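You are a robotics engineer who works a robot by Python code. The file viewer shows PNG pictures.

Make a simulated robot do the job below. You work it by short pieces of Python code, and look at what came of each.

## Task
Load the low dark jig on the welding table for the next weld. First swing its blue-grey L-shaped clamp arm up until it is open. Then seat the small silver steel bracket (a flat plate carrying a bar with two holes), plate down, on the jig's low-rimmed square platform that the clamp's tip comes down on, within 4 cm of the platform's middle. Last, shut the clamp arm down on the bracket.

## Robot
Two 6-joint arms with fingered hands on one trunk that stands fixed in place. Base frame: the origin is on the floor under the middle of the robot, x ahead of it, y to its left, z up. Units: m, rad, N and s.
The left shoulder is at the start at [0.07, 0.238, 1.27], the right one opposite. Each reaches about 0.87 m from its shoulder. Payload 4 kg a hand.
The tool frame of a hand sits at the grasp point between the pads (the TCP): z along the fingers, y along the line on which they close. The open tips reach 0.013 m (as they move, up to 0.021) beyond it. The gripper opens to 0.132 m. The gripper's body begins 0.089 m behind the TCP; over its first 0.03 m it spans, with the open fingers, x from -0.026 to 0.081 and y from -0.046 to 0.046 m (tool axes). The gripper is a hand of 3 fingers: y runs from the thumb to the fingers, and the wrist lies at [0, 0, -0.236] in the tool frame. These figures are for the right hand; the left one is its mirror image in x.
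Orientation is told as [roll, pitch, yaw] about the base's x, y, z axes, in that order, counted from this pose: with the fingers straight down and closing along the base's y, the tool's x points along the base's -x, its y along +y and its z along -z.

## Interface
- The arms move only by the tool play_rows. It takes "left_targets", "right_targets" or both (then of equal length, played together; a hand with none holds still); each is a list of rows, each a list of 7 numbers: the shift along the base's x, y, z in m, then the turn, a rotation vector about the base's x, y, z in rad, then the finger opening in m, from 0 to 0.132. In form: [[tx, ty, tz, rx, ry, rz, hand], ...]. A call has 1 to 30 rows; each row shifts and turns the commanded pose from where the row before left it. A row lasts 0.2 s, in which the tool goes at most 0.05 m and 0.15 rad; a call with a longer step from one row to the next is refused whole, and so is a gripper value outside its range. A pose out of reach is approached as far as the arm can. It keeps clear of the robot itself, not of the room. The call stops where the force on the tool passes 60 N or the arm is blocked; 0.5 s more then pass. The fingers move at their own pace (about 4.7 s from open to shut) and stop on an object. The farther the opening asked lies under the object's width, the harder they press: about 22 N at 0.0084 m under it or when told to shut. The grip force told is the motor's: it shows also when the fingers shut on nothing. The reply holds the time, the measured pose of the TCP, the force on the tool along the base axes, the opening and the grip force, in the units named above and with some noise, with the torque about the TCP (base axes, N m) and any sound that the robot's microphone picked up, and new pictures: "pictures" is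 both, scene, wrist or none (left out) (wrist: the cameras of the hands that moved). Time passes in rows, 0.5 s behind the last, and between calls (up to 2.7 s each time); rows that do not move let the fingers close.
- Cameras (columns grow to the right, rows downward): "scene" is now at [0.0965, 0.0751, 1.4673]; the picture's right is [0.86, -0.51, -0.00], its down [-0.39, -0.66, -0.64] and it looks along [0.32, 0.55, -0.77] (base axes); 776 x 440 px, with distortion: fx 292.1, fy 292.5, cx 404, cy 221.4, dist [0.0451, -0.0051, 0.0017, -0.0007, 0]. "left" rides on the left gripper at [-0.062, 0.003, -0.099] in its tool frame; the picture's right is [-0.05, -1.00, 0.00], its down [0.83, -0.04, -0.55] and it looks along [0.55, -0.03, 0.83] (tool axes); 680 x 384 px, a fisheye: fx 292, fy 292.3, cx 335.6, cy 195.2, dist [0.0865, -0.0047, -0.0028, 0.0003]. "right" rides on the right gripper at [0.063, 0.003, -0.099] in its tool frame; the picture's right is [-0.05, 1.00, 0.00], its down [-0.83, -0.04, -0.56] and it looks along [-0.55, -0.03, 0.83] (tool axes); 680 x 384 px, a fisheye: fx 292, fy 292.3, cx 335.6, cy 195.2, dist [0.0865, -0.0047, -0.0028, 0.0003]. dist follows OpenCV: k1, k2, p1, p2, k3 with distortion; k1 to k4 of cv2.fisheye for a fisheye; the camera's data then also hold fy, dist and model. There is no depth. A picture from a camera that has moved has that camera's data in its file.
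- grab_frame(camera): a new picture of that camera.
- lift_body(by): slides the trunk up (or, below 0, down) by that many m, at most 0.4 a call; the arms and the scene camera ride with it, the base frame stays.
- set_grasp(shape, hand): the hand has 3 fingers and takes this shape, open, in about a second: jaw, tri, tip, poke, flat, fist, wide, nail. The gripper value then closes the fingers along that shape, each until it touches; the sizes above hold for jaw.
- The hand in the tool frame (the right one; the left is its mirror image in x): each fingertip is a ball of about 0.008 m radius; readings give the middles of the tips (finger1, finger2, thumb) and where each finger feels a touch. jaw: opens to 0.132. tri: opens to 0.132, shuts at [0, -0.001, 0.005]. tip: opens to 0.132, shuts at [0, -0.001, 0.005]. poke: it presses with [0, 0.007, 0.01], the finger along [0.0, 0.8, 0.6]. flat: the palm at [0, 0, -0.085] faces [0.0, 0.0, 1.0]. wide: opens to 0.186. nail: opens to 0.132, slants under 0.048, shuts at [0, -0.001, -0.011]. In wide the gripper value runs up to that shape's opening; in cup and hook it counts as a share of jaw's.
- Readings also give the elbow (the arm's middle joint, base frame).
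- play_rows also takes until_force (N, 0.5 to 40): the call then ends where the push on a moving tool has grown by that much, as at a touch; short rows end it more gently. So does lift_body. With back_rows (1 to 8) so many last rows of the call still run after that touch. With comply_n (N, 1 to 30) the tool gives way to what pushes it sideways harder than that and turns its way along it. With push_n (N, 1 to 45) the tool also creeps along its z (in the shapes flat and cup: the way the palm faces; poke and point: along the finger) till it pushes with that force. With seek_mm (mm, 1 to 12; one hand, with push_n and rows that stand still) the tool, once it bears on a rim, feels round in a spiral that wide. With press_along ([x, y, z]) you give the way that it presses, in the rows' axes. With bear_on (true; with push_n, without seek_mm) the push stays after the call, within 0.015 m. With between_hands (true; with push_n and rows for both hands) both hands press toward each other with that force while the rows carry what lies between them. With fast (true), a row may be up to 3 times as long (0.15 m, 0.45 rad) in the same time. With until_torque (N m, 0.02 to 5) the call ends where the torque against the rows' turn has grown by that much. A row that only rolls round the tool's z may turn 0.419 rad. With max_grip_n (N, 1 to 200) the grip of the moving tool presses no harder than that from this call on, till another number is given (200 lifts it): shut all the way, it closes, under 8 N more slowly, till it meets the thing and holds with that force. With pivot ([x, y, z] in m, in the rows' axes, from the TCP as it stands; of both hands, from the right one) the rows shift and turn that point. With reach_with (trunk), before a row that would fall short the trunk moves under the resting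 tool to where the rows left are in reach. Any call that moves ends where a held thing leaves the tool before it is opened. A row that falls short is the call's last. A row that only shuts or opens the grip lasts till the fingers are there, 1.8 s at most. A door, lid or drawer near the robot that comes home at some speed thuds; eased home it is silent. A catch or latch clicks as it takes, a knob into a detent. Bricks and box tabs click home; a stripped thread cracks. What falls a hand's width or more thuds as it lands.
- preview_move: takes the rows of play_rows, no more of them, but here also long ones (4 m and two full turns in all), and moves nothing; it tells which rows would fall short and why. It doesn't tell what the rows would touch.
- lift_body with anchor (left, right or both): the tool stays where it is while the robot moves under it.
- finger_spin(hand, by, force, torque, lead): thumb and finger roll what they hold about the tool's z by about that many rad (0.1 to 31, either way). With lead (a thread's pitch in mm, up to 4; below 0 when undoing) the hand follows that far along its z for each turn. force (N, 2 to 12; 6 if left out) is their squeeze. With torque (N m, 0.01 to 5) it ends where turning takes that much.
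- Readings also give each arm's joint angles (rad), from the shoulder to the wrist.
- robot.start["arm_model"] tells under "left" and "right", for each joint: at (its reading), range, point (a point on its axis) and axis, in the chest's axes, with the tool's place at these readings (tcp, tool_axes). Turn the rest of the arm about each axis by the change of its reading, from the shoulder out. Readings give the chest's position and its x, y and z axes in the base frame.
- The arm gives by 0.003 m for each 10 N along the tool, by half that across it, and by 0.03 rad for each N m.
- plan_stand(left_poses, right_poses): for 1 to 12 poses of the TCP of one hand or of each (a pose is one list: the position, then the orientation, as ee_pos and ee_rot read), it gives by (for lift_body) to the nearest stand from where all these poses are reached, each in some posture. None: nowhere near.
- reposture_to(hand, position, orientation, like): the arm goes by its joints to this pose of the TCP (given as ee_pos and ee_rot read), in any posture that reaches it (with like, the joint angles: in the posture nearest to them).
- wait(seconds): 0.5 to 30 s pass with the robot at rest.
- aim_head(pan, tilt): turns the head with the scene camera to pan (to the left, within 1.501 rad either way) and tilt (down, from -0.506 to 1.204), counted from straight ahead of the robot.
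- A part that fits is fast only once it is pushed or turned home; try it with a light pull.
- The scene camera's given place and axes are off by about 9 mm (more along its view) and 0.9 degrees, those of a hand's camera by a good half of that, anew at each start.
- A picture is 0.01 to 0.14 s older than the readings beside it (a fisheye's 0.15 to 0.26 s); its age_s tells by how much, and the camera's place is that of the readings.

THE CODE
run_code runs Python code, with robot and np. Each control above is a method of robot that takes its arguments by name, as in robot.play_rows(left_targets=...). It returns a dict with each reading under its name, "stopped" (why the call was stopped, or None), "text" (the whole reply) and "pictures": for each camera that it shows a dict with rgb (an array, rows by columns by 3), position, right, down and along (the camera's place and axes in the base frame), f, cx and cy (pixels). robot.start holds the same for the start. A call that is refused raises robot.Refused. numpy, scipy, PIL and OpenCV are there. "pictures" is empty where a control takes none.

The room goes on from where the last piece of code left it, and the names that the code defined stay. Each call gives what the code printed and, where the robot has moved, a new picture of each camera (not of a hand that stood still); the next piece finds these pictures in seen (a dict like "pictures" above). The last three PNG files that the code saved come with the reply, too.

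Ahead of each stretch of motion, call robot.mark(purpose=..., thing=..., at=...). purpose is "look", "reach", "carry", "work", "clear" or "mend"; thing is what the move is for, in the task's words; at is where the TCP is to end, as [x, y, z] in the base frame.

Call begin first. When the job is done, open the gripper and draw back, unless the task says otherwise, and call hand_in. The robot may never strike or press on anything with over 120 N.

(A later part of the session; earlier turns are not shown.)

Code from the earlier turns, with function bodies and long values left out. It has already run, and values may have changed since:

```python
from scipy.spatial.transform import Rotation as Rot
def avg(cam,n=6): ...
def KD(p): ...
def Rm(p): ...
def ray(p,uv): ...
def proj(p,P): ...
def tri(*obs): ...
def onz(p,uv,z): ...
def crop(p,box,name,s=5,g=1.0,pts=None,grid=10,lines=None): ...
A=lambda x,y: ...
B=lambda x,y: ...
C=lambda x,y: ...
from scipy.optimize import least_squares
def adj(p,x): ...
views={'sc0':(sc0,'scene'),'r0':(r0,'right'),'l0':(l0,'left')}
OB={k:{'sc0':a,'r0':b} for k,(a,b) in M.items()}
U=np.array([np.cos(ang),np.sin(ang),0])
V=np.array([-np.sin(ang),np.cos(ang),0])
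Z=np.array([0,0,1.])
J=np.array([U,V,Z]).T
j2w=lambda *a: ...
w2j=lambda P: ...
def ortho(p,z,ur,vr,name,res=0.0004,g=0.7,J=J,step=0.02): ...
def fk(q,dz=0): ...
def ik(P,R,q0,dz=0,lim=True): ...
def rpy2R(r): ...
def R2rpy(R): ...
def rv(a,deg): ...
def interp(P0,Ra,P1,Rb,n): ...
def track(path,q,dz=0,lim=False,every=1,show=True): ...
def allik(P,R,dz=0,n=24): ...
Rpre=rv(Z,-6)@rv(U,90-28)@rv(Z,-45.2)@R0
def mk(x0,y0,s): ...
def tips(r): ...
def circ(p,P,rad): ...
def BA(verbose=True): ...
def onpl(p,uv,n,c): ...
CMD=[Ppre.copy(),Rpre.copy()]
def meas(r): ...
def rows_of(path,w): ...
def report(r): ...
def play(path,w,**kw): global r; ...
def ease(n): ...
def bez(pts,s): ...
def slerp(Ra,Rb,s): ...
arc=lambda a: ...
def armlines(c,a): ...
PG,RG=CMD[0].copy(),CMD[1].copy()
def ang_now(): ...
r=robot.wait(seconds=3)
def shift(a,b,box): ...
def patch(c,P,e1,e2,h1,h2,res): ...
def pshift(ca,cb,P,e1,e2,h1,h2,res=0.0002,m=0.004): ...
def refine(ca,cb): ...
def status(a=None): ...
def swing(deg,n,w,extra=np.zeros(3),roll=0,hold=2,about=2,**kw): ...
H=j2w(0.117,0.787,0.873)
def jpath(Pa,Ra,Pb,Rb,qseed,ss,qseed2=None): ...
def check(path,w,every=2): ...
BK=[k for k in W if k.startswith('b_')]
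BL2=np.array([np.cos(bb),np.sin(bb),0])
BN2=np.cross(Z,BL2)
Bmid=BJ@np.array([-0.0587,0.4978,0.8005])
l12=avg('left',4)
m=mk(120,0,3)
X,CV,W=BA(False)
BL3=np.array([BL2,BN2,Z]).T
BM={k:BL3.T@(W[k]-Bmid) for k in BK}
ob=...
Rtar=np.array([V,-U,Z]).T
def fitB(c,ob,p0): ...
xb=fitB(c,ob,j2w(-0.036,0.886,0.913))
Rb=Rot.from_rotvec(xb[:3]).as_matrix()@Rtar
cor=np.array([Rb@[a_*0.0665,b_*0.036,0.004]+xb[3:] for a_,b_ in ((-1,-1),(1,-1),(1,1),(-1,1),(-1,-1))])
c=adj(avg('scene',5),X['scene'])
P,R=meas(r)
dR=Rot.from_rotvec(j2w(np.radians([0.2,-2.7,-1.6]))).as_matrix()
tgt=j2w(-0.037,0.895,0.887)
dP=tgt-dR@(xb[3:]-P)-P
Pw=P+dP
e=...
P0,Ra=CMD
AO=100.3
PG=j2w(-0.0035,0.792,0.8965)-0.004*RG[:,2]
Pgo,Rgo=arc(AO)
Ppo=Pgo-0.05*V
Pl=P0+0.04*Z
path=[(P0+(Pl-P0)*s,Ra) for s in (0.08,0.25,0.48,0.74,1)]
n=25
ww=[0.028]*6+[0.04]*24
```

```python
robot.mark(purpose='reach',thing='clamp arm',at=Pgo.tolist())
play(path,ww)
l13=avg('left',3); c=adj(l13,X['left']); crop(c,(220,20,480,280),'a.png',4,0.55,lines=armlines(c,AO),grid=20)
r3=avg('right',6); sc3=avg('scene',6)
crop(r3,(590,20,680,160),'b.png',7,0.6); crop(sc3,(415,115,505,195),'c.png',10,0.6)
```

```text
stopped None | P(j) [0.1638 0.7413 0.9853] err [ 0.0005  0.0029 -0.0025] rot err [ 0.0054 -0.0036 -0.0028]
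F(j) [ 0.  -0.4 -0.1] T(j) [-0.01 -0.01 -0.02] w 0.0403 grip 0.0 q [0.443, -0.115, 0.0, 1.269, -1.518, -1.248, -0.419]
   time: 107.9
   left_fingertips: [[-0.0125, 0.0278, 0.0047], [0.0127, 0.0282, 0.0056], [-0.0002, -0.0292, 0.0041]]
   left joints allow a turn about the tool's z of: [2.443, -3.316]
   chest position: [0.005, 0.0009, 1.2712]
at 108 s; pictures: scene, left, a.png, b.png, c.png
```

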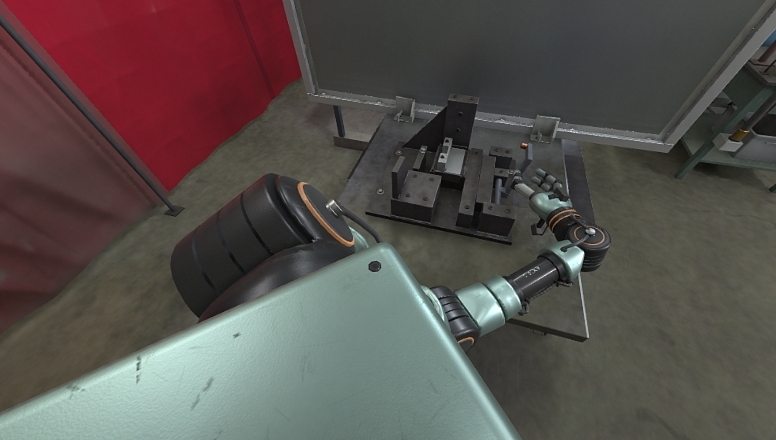

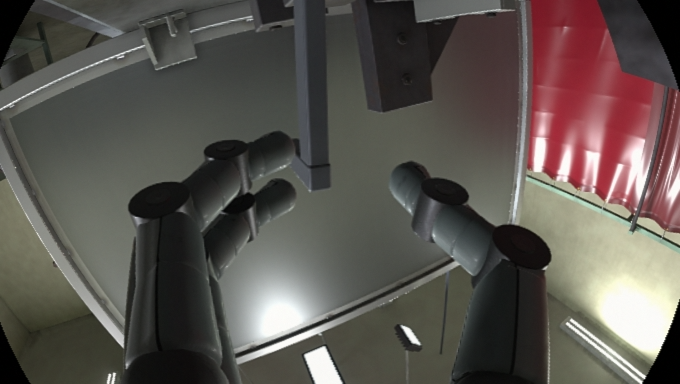

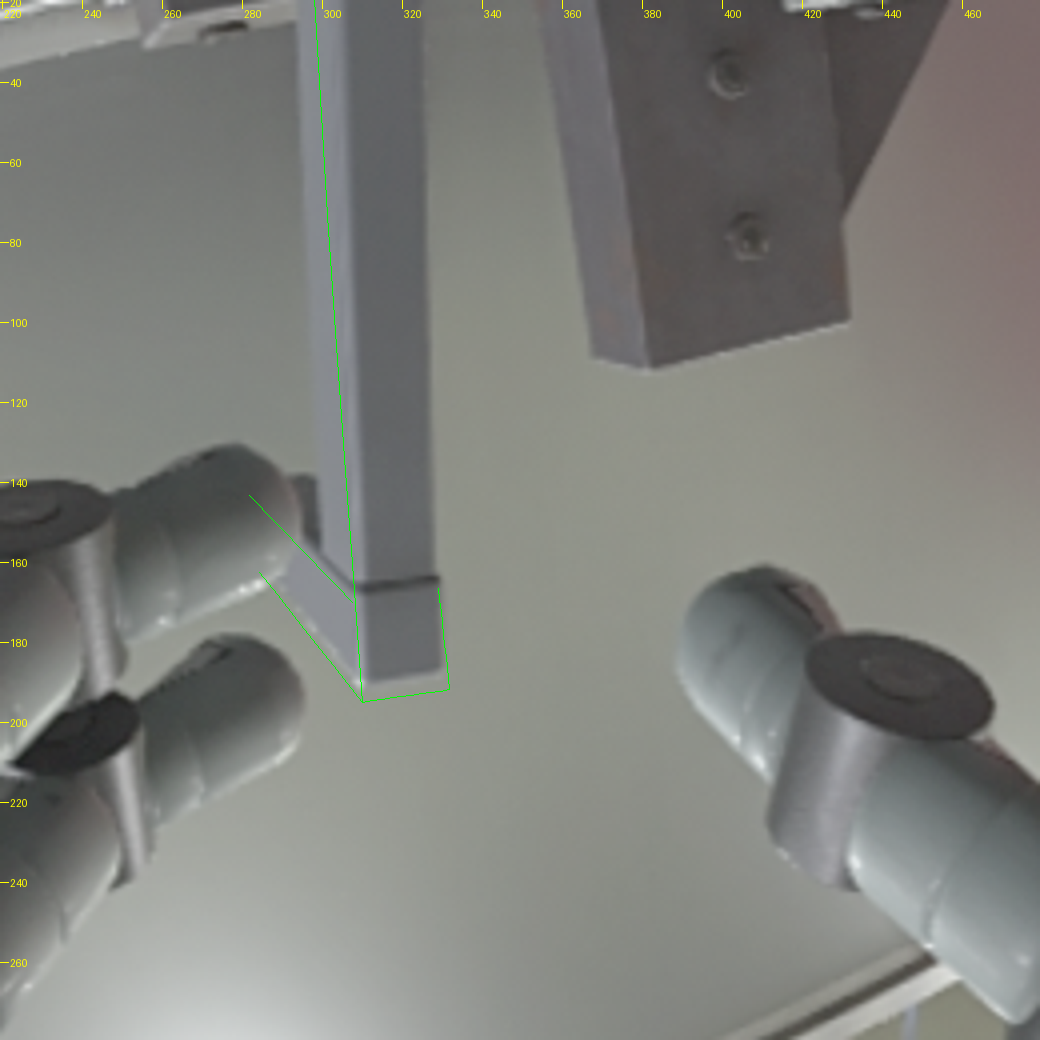

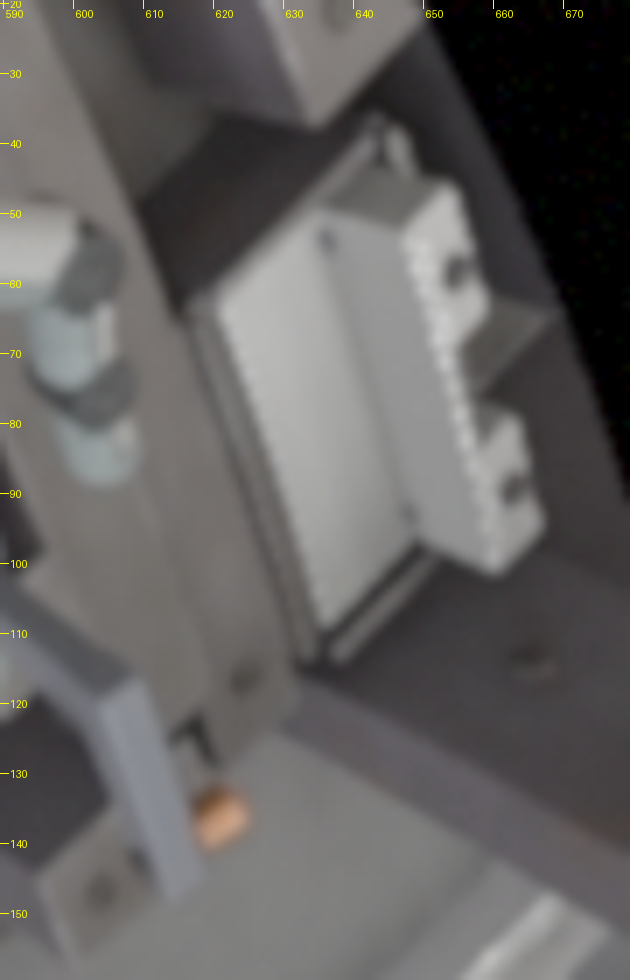

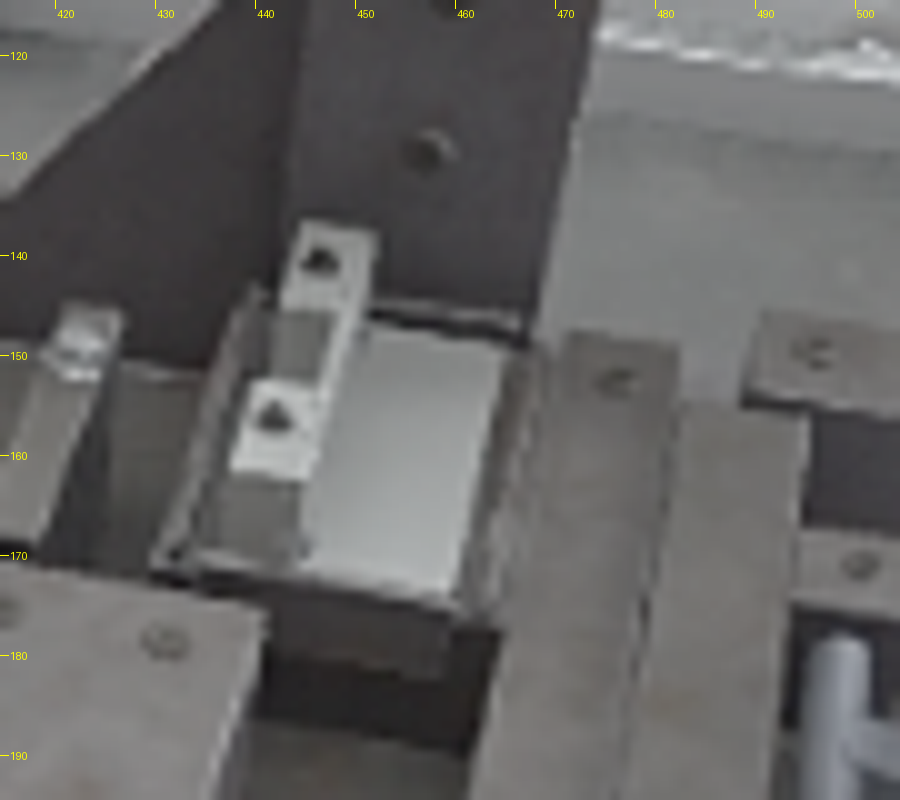

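```python
CMD[0]=meas(r)[0]; P0,Ra=CMD; P1=Pgo-0.0015*Z+0.001*V
play([(P0+(P1-P0)*s,Ra) for s in ease(8)],[0.04]*3+[0.028]*5)
if np.linalg.norm(r['left_contact_force'])<3:
    e=P1-meas(r)[0]; CMD[0]=meas(r)[0]
    play([(P1,Ra)]*6,0.0)
    status(AO)
```

```text
stopped None | P(j) [0.1624 0.7874 0.9861] err [-0.0008 -0.0019 -0.0002] rot err [ 0.0051 -0.004  -0.0037]
F(j) [-0.1  0.6 -0.4] T(j) [ 0.01 -0.02 -0.04] w 0.0281 grip 0.1 q [0.562, -0.033, 0.0, 1.096, -1.457, -1.222, -0.363]
   time: 109.9
   left_fingertips: [[-0.0118, 0.0215, 0.0051], [0.0119, 0.0223, 0.0045], [0.0001, -0.0222, 0.0038]]
   left joints allow a turn about the tool's z of: [2.618, -3.316]
   chest position: [0.0051, 0.001, 1.2712]
stopped None | P(j) [0.1625 0.791  0.9849] err [-0.0008  0.0017 -0.0014] rot err [ 0.0017 -0.0047 -0.0093]
F(j) [-0.7  2.3  0.3] T(j) [ 0.01 -0.08 -0.15] w 0.0119 grip 22.1 q [0.565, -0.031, 0.0, 1.094, -1.452, -1.215, -0.365]
   time: 112.1
   left_mean force: [0.91, 0.57, -0.1]
   left_fingertips: [[-0.0115, 0.0104, 0.0055], [0.0117, 0.0108, 0.0048], [-0.0003, -0.0156, 0.0019]]
   left_touch: [[-0.0114, 0.0043, 0.0073], [0.0118, 0.0058, 0.0054], [0.0006, -0.0107, 0.0008]]
   left joints allow a turn about the tool's z of: [2.618, -3.316]
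   chest position: [0.0059, 0.0017, 1.2697]
tips [array([0.1678, 0.7977, 0.9708]), array([0.1724, 0.8015, 0.9932]), array([0.1476, 0.7871, 0.988 ])] hand roll [  0.5397 100.0286  -0.305 ]
torque about hinge -0.17
thumb angle 104.89586174740171 radius 0.11901249386713941 F radial out 0.10611811780581594
at 112 s; pictures: scene, left, a.png, b.png
```

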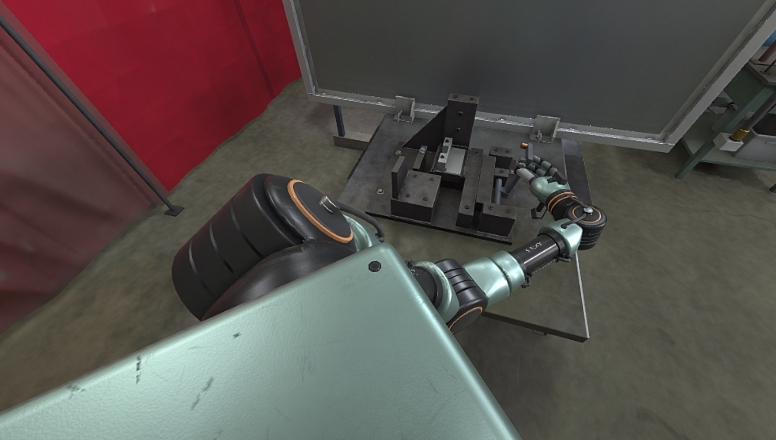

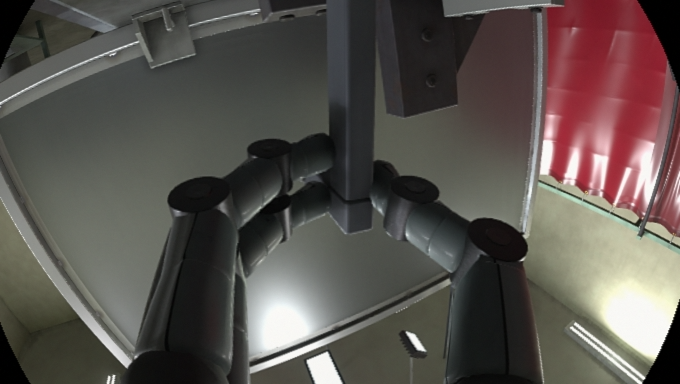

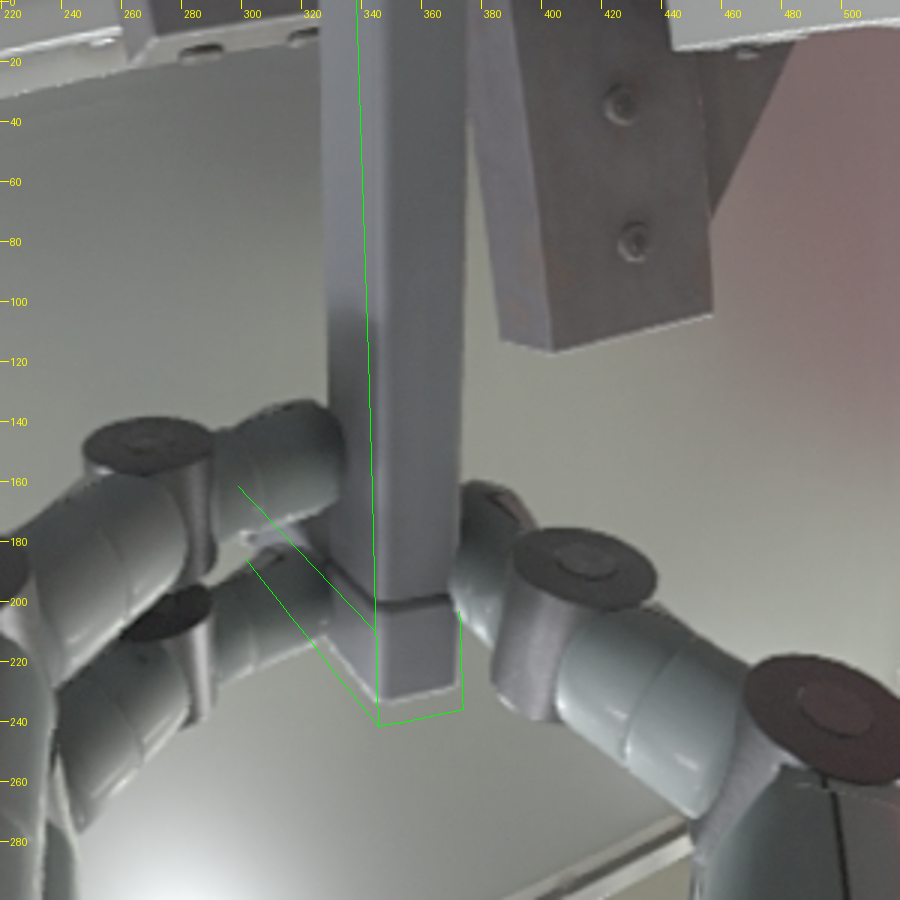

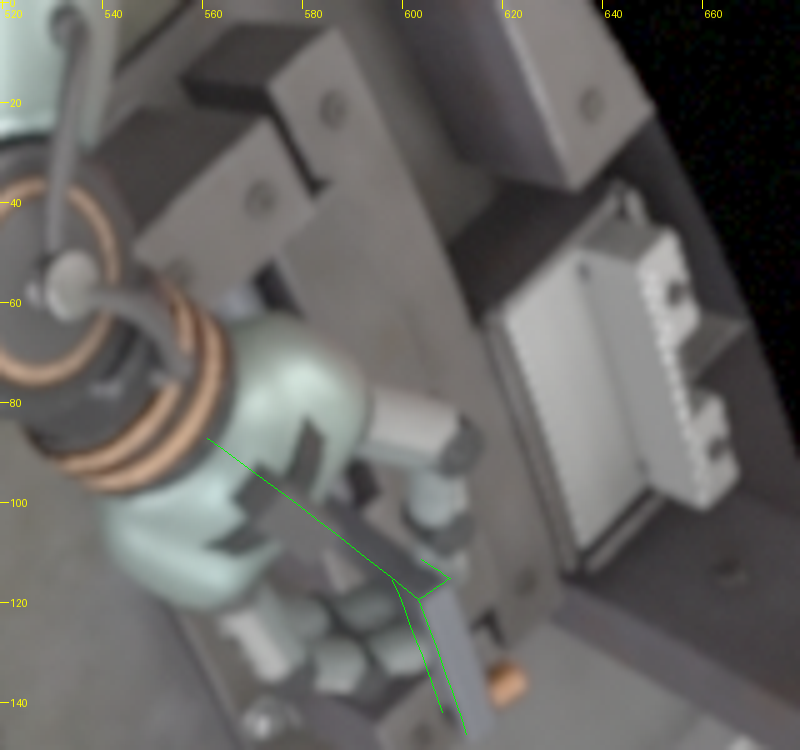

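```python
robot.mark(purpose='work',thing='clamp arm',at=PG.tolist())
swing(-70,22,0.0); status(30)
```

```text
stopped None | P(j) [0.0238 0.7902 0.9509] err [-0.0025  0.0008 -0.0043] rot err [-0.0013 -0.0029  0.0057]
F(j) [-6.7  4.3 -7. ] T(j) [ 0.18 -0.2  -0.1 ] w 0.0117 grip 21.8 q [0.061, 0.534, 0.0, 1.801, -0.394, -1.147, 0.464]
   time: 117.0
   left_mean force: [-0.64, 5.95, -6.05]
   left_fingertips: [[-0.0115, 0.0104, 0.0055], [0.0113, 0.0088, 0.0035], [-0.0001, -0.0168, 0.0036]]
   left_touch: [[-0.0117, 0.0052, 0.0076], [0.0104, 0.0037, 0.0065], [0.0009, -0.012, 0.0006]]
   left joints allow a turn about the tool's z of: [3.316, -2.443]
   chest position: [0.0048, 0.005, 1.2702]
tips [array([0.0388, 0.7969, 0.9509]), array([0.0187, 0.7988, 0.9618]), array([0.0149, 0.7872, 0.9365])] hand roll [-0.1618 30.1332  0.2995]
torque about hinge -1.38
thumb angle 31.890708686315573 radius 0.12019639945137528 F radial out 2.0181995471549294
at 117 s; pictures: scene, left, a.png, b.png
```

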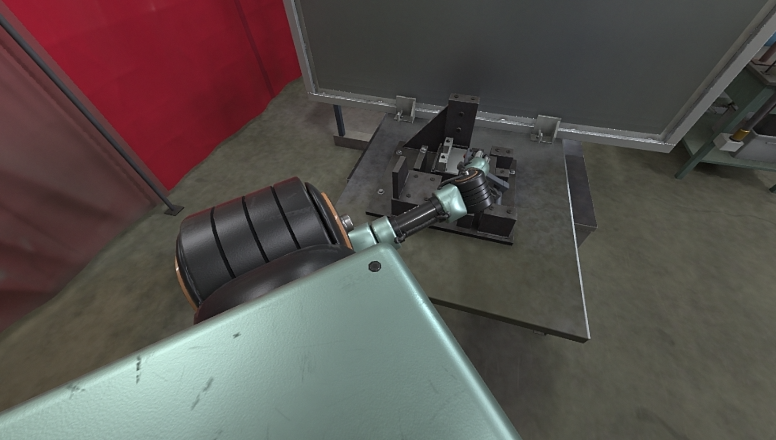

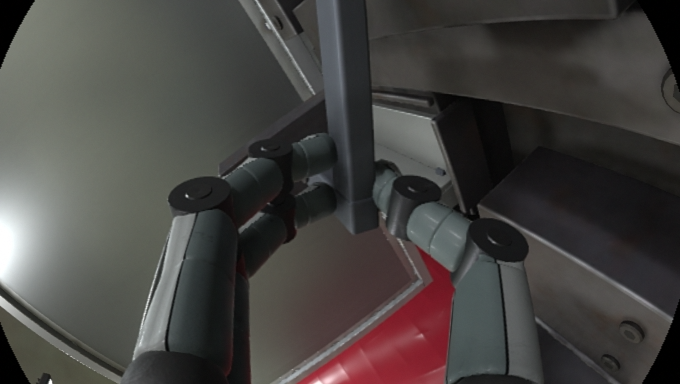

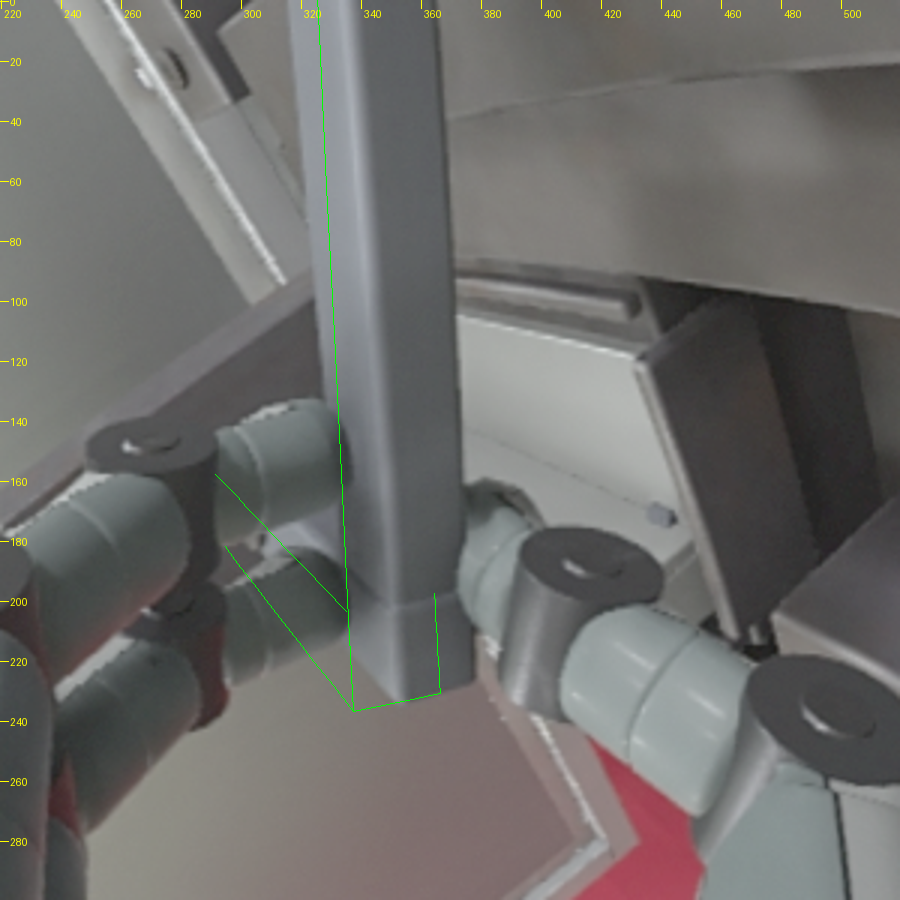

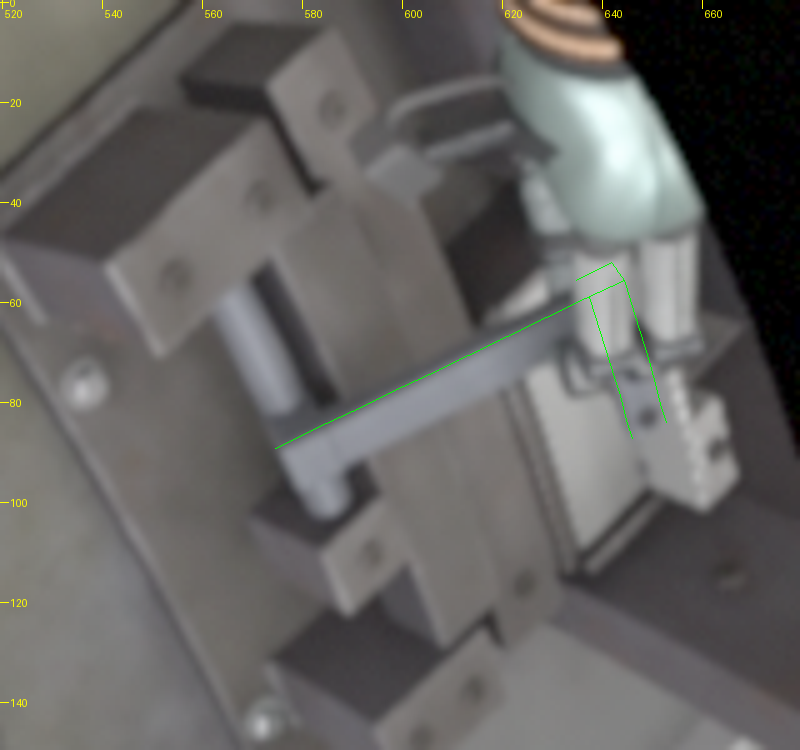

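```python
P0,Ra=CMD
Pz=H+rv(V,-30.3)@(P0-H); Rz=rv(V,-30.3)@Ra
def cp(th,lead): return H+rv(V,th)@(Pz-H+lead*(Z+0.12*U)),rv(V,th)@Rz
off=P0-cp(27.5,0.006)[0]; print(w2j(off),w2j(Pz))
path=[]
for s in np.arange(1,19)/18:
    p,q=cp(27.5-25.5*s,0.006+0.024*s); path.append((p+off*(1-s)+0.001*s*V,rv(V,2.8*(1-s))@q))
for s in np.arange(1,13)/12:
    p,q=cp(2,0.030*(1-s)); path.append((p+0.001*V,q))
play(path,0.0); status(0)
```

```text
[ 0.0005 -0.     -0.0005] [-0.0027  0.7894  0.8983]
stopped None | P(j) [-0.0006  0.7898  0.909 ] err [ 0.0012 -0.0006  0.0066] rot err [ 0.0184 -0.009  -0.0046]
F(j) [-5.6 -5.3 -2.3] T(j) [ 0.23 -0.18 -0.04] w 0.0116 grip 22.3 q [-0.161, 0.721, 0.0, 1.749, -0.351, -0.775, 1.178]
   time: 123.4
   left_fingertips: [[-0.0112, 0.0028, 0.0005], [0.0119, 0.0021, 0.0009], [0.0002, -0.0225, 0.0059]]
   left_touch: [[-0.0156, -0.0023, 0.0074], [0.0097, -0.0016, 0.0066], [0.0013, -0.0189, -0.0006]]
   left joints allow a turn about the tool's z of: [4.014, -1.745]
   chest position: [0.002, 0.0026, 1.2697]
   heard: click
tips [array([0.0108, 0.789 , 0.9111]), array([-0.0119,  0.7936,  0.911 ]), array([-0.0019,  0.7873,  0.8859])] hand roll [ 1.0611  1.4848 -0.2473]
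torque about hinge -0.65
thumb angle 6.193440814071572 radius 0.11963350180514923 F radial out 5.286964531161358
at 123 s; pictures: scene, left, a.png, b.png
```

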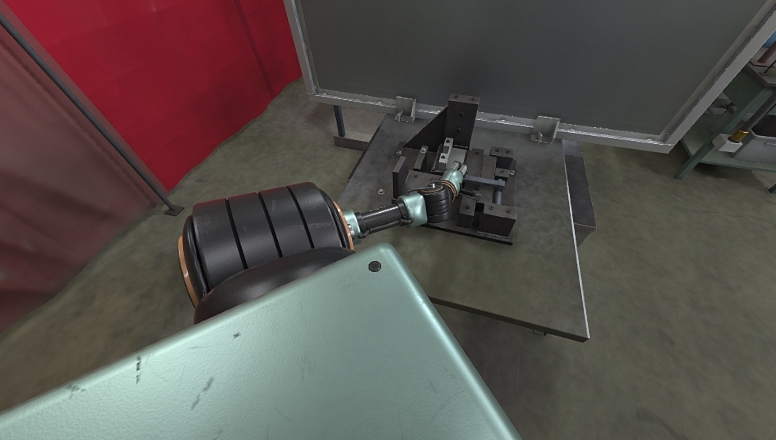

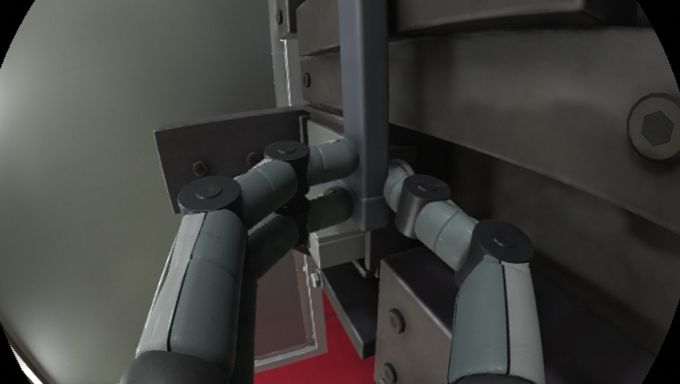

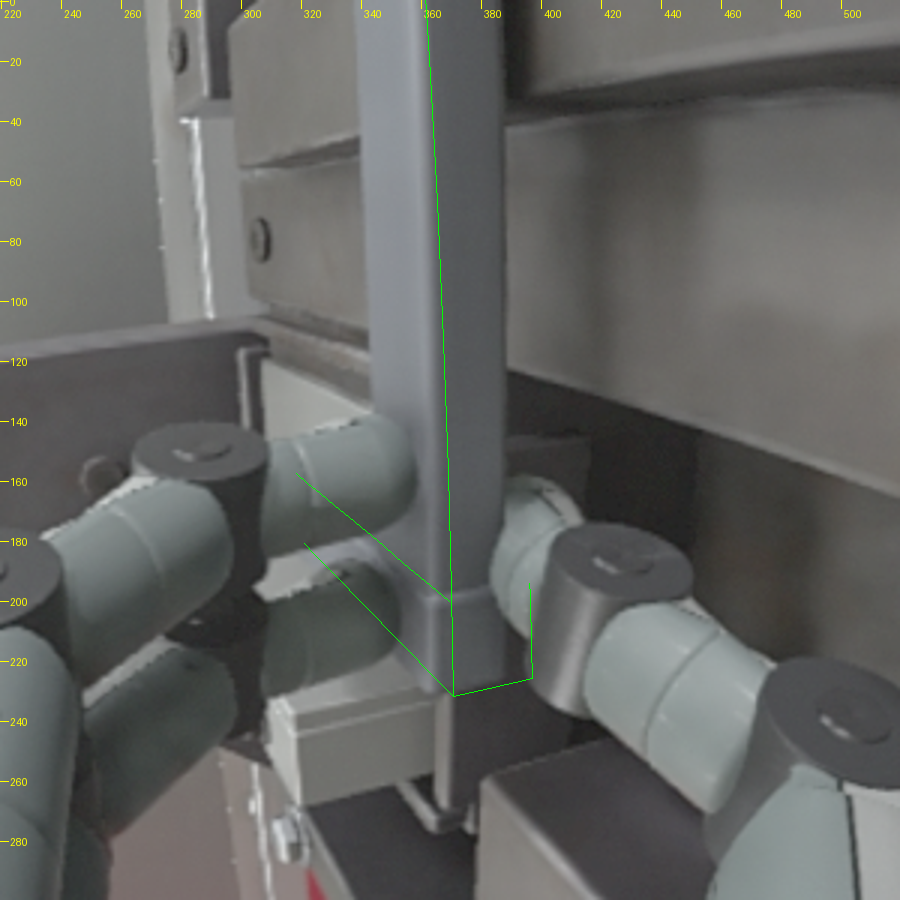

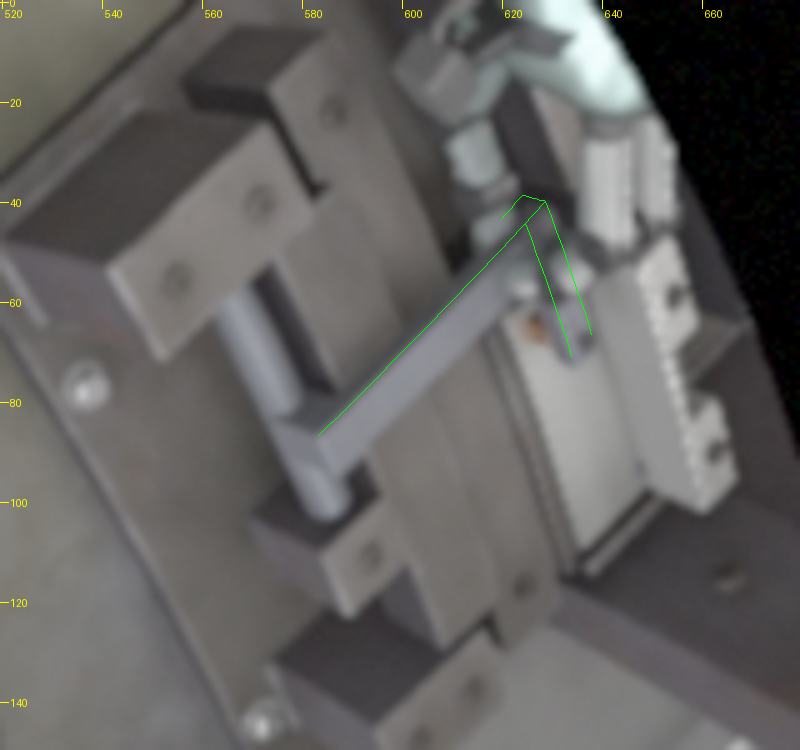

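```python
Pend=j2w(0.03,0.68,1.0)
robot.mark(purpose='clear',thing='clamp arm',at=Pend.tolist())
play([tuple(CMD)],0.04)
CMD[:]=meas(r); P0,Ra=CMD
Pb=P0-0.04*Ra[:,2]-0.003*Z
path=[(P0+(Pb-P0)*s,Ra) for s in (0.08,0.25,0.48,0.74,1)]
for k in range(1,13):
    s=np.sin(k/12*np.pi/2); path.append((bez([Pb,Pb-0.04*Ra[:,2],Pend],s),slerp(Ra,Rpre,s)))
check(path,0.04,4)
if 'left_touch' not in r['text'] and robot.preview_move(left_targets=rows_of(path,0.04))['text'].startswith('every'):
    play(path,[0.04]*5+[0.07]*12)
lf=avg('left',4); c=adj(lf,X['left']); crop(c,(270,40,450,240),'a.png',5,0.6,lines=armlines(c,0),grid=20)
rf=avg('right',6); scf=avg('scene',6)
crop(rf,(560,20,680,160),'b.png',7,0.6); crop(scf,(405,115,525,215),'c.png',8,0.6)
```

```text
stopped None | P(j) [-0.0005  0.791   0.9087] err [0.0013 0.0006 0.0063] rot err [-0.0055 -0.0063  0.0031]
F(j) [-0.1  0.1  0. ] T(j) [-0.01  0.01 -0.02] w 0.0402 grip 0.1 q [-0.15, 0.724, 0.0, 1.752, -0.311, -0.799, 1.15]
   time: 126.0
   left_mean force: [-1.75, -0.05, -2.45]
   left_fingertips: [[-0.0122, 0.0273, 0.0048], [0.0123, 0.0282, 0.0056], [-0.0003, -0.028, 0.0041]]
   left joints allow a turn about the tool's z of: [4.014, -1.745]
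   chest position: [0.004, 0.002, 1.2704]
17 0.013091427075976823 0.016955896209690142
3 [-0.23  0.76  0.    1.85 -0.32 -0.86  1.21] 0.0 tcp [-0.005  0.764  0.918] cam [0.062 0.657 0.954] wrist [-0.04  0.55  1.01]
7 [-0.3   0.81  0.    2.03 -0.28 -1.04  1.24] 0.0 tcp [-0.005  0.727  0.94 ] cam [0.066 0.623 0.98 ] wrist [-0.04  0.51  1.04]
11 [-0.24  0.76  0.    2.19 -0.23 -1.25  1.14] 0.0 tcp [0.014 0.696 0.976] cam [0.088 0.597 1.021] wrist [-0.01  0.49  1.08]
15 [-0.17  0.67  0.    2.25 -0.22 -1.37  1.02] 0.0 tcp [0.029 0.681 0.999] cam [0.104 0.584 1.046] wrist [0.01 0.47 1.11]
every row is in reach
left fingertips at the last pose, as now bent (base frame): [[0.523, 0.461, 1.016], [0.508, 0.48, 1.016], [0.494, 0.454, 0.966]]
stopped None | P(j) [0.0268 0.6801 0.9947] err [-0.0032  0.0001 -0.0053] rot err [ 0.0074  0.0042 -0.0034]
F(j) [ 0.5 -0.4  0.5] T(j) [ 0.02 -0.02 -0.02] w 0.0692 grip 0.1 q [-0.192, 0.677, 0.0, 2.262, -0.239, -1.36, 1.038]
   time: 129.6
   left_fingertips: [[-0.0117, 0.042, 0.0044], [0.0121, 0.0427, 0.0051], [0.0002, -0.0438, 0.004]]
   left joints allow a turn about the tool's z of: [4.014, -1.92]
   chest position: [0.0038, 0.0017, 1.2704]
at 130 s; pictures: scene, left, a.png, b.png, c.png
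```

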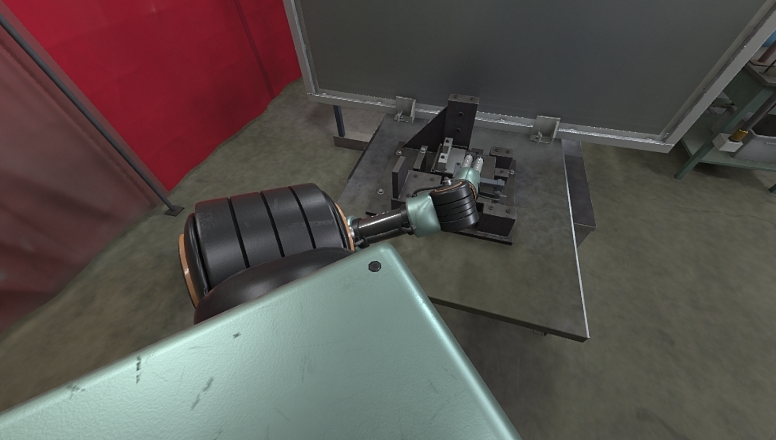

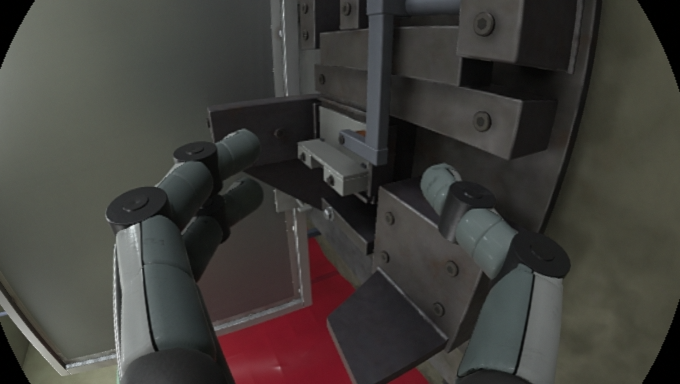

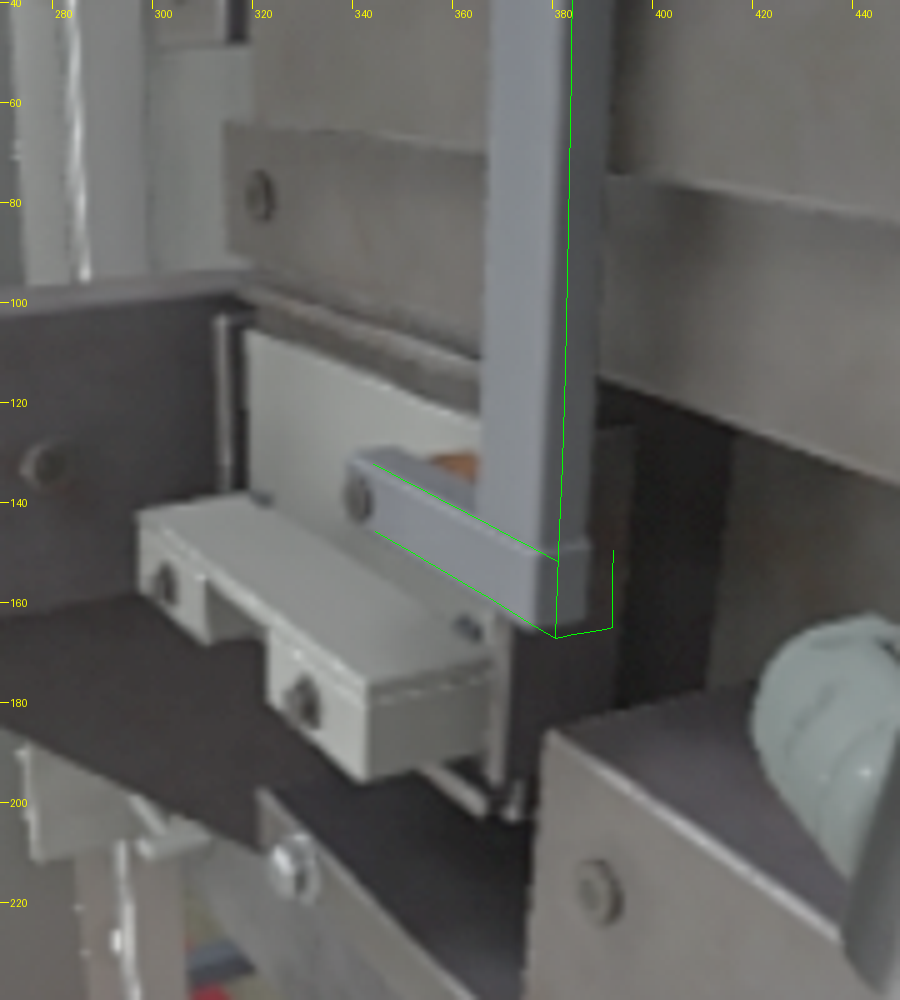

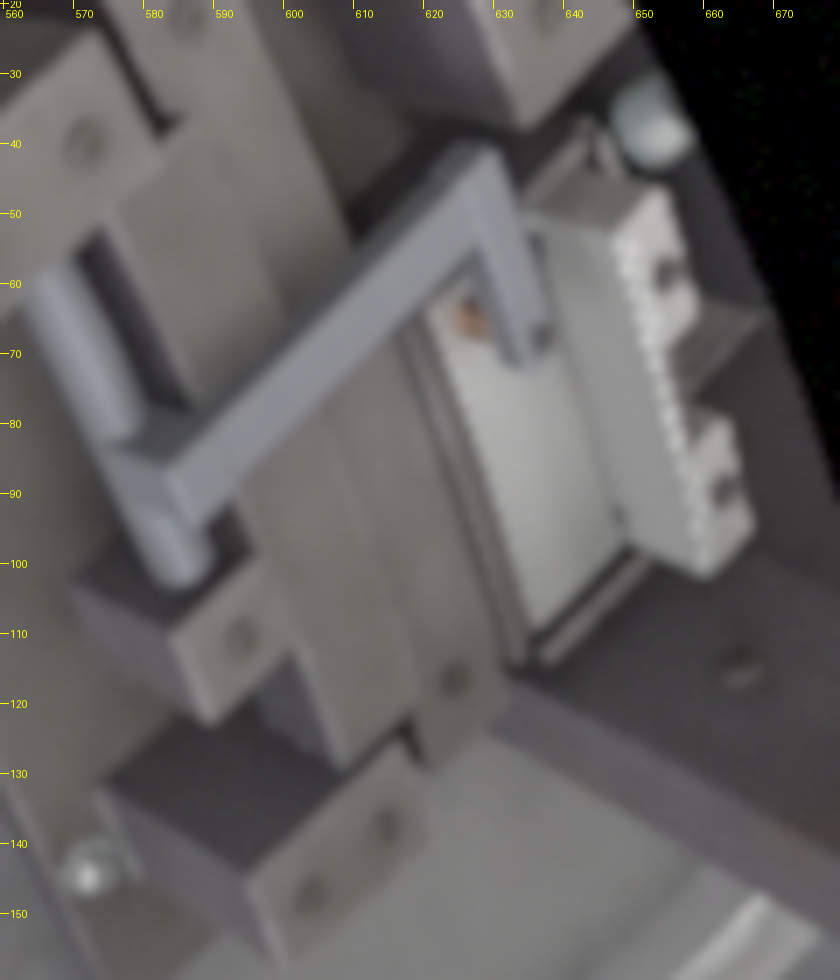

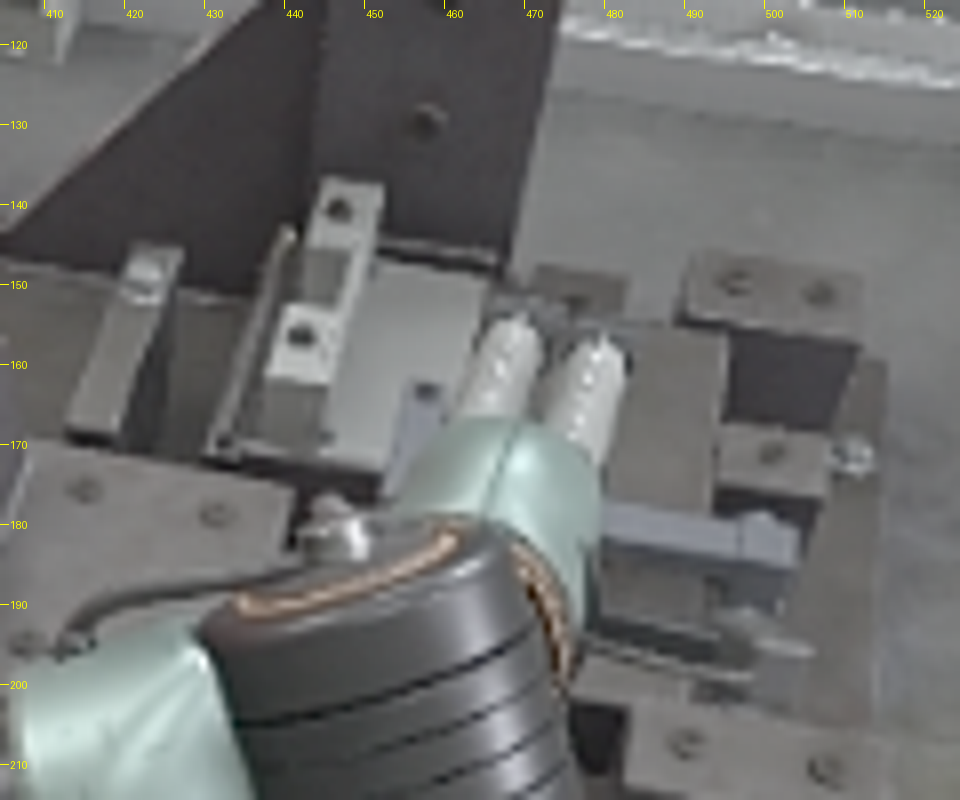

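```python
m=mk(270,40,5); c=adj(lf,X['left'])
st=dict(bar_h2=m(259,196),upr_b=m(44,463),big_c=m(548,730),big_h=m(598,891),bolt_m=m(286,866),bar_h1=(482.5,121),blk1_h1=(484,23))
o=least_squares(lambda x:np.r_[(proj(adj(c,x),[W[k] for k in st])-np.array(list(st.values()))).ravel()/.5,x[:3]/.004,x[3:]/.002],np.zeros(6),x_scale=1e-3); c=adj(c,o.x); print(o.fun.round(1))
xb=fitB(c,dict(b_wl=m(366,686),b_tl=m(364,782),b_wr=m(137,513),b_tr=m(138,586),b_nl_out=m(267,699),b_nr_out=m(205,645)),j2w(-0.037,0.895,0.872))
print('off the middle',w2j(xb[3:])[:2]-[-0.038,0.895])
p0=w2j(W['tip_h']); p=w2j(onpl(c,m(357,498),V,p0[1])); print('tip above empty-shut',p-p0,np.degrees((p-p0)[2]/0.131))
```

```text
[-0.8 -1.2  2.   0.6 -0.6 -0.7 -0.4  0.3  0.1  1.3 -0.5 -0.7  0.6  0.6 -0.5  0.6  0.2  0.4  0.3  0.9]
rot(j) deg [ 0.8059  1.9677 -0.066 ] mid [-0.0407  0.8982  0.8702] [ 0.   0.1 -0.3 -0.3 -0.  -0.3  0.1  0.4  0.7  0.5 -0.4 -0.5]
off the middle [-0.0027  0.0032]
tip above empty-shut [ 0.0009 -0.      0.0036] 1.5807967495173367
at 130 s; pictures: none, as the robot has not moved
```

Request:
hand_in()

```text
Handed in.
```

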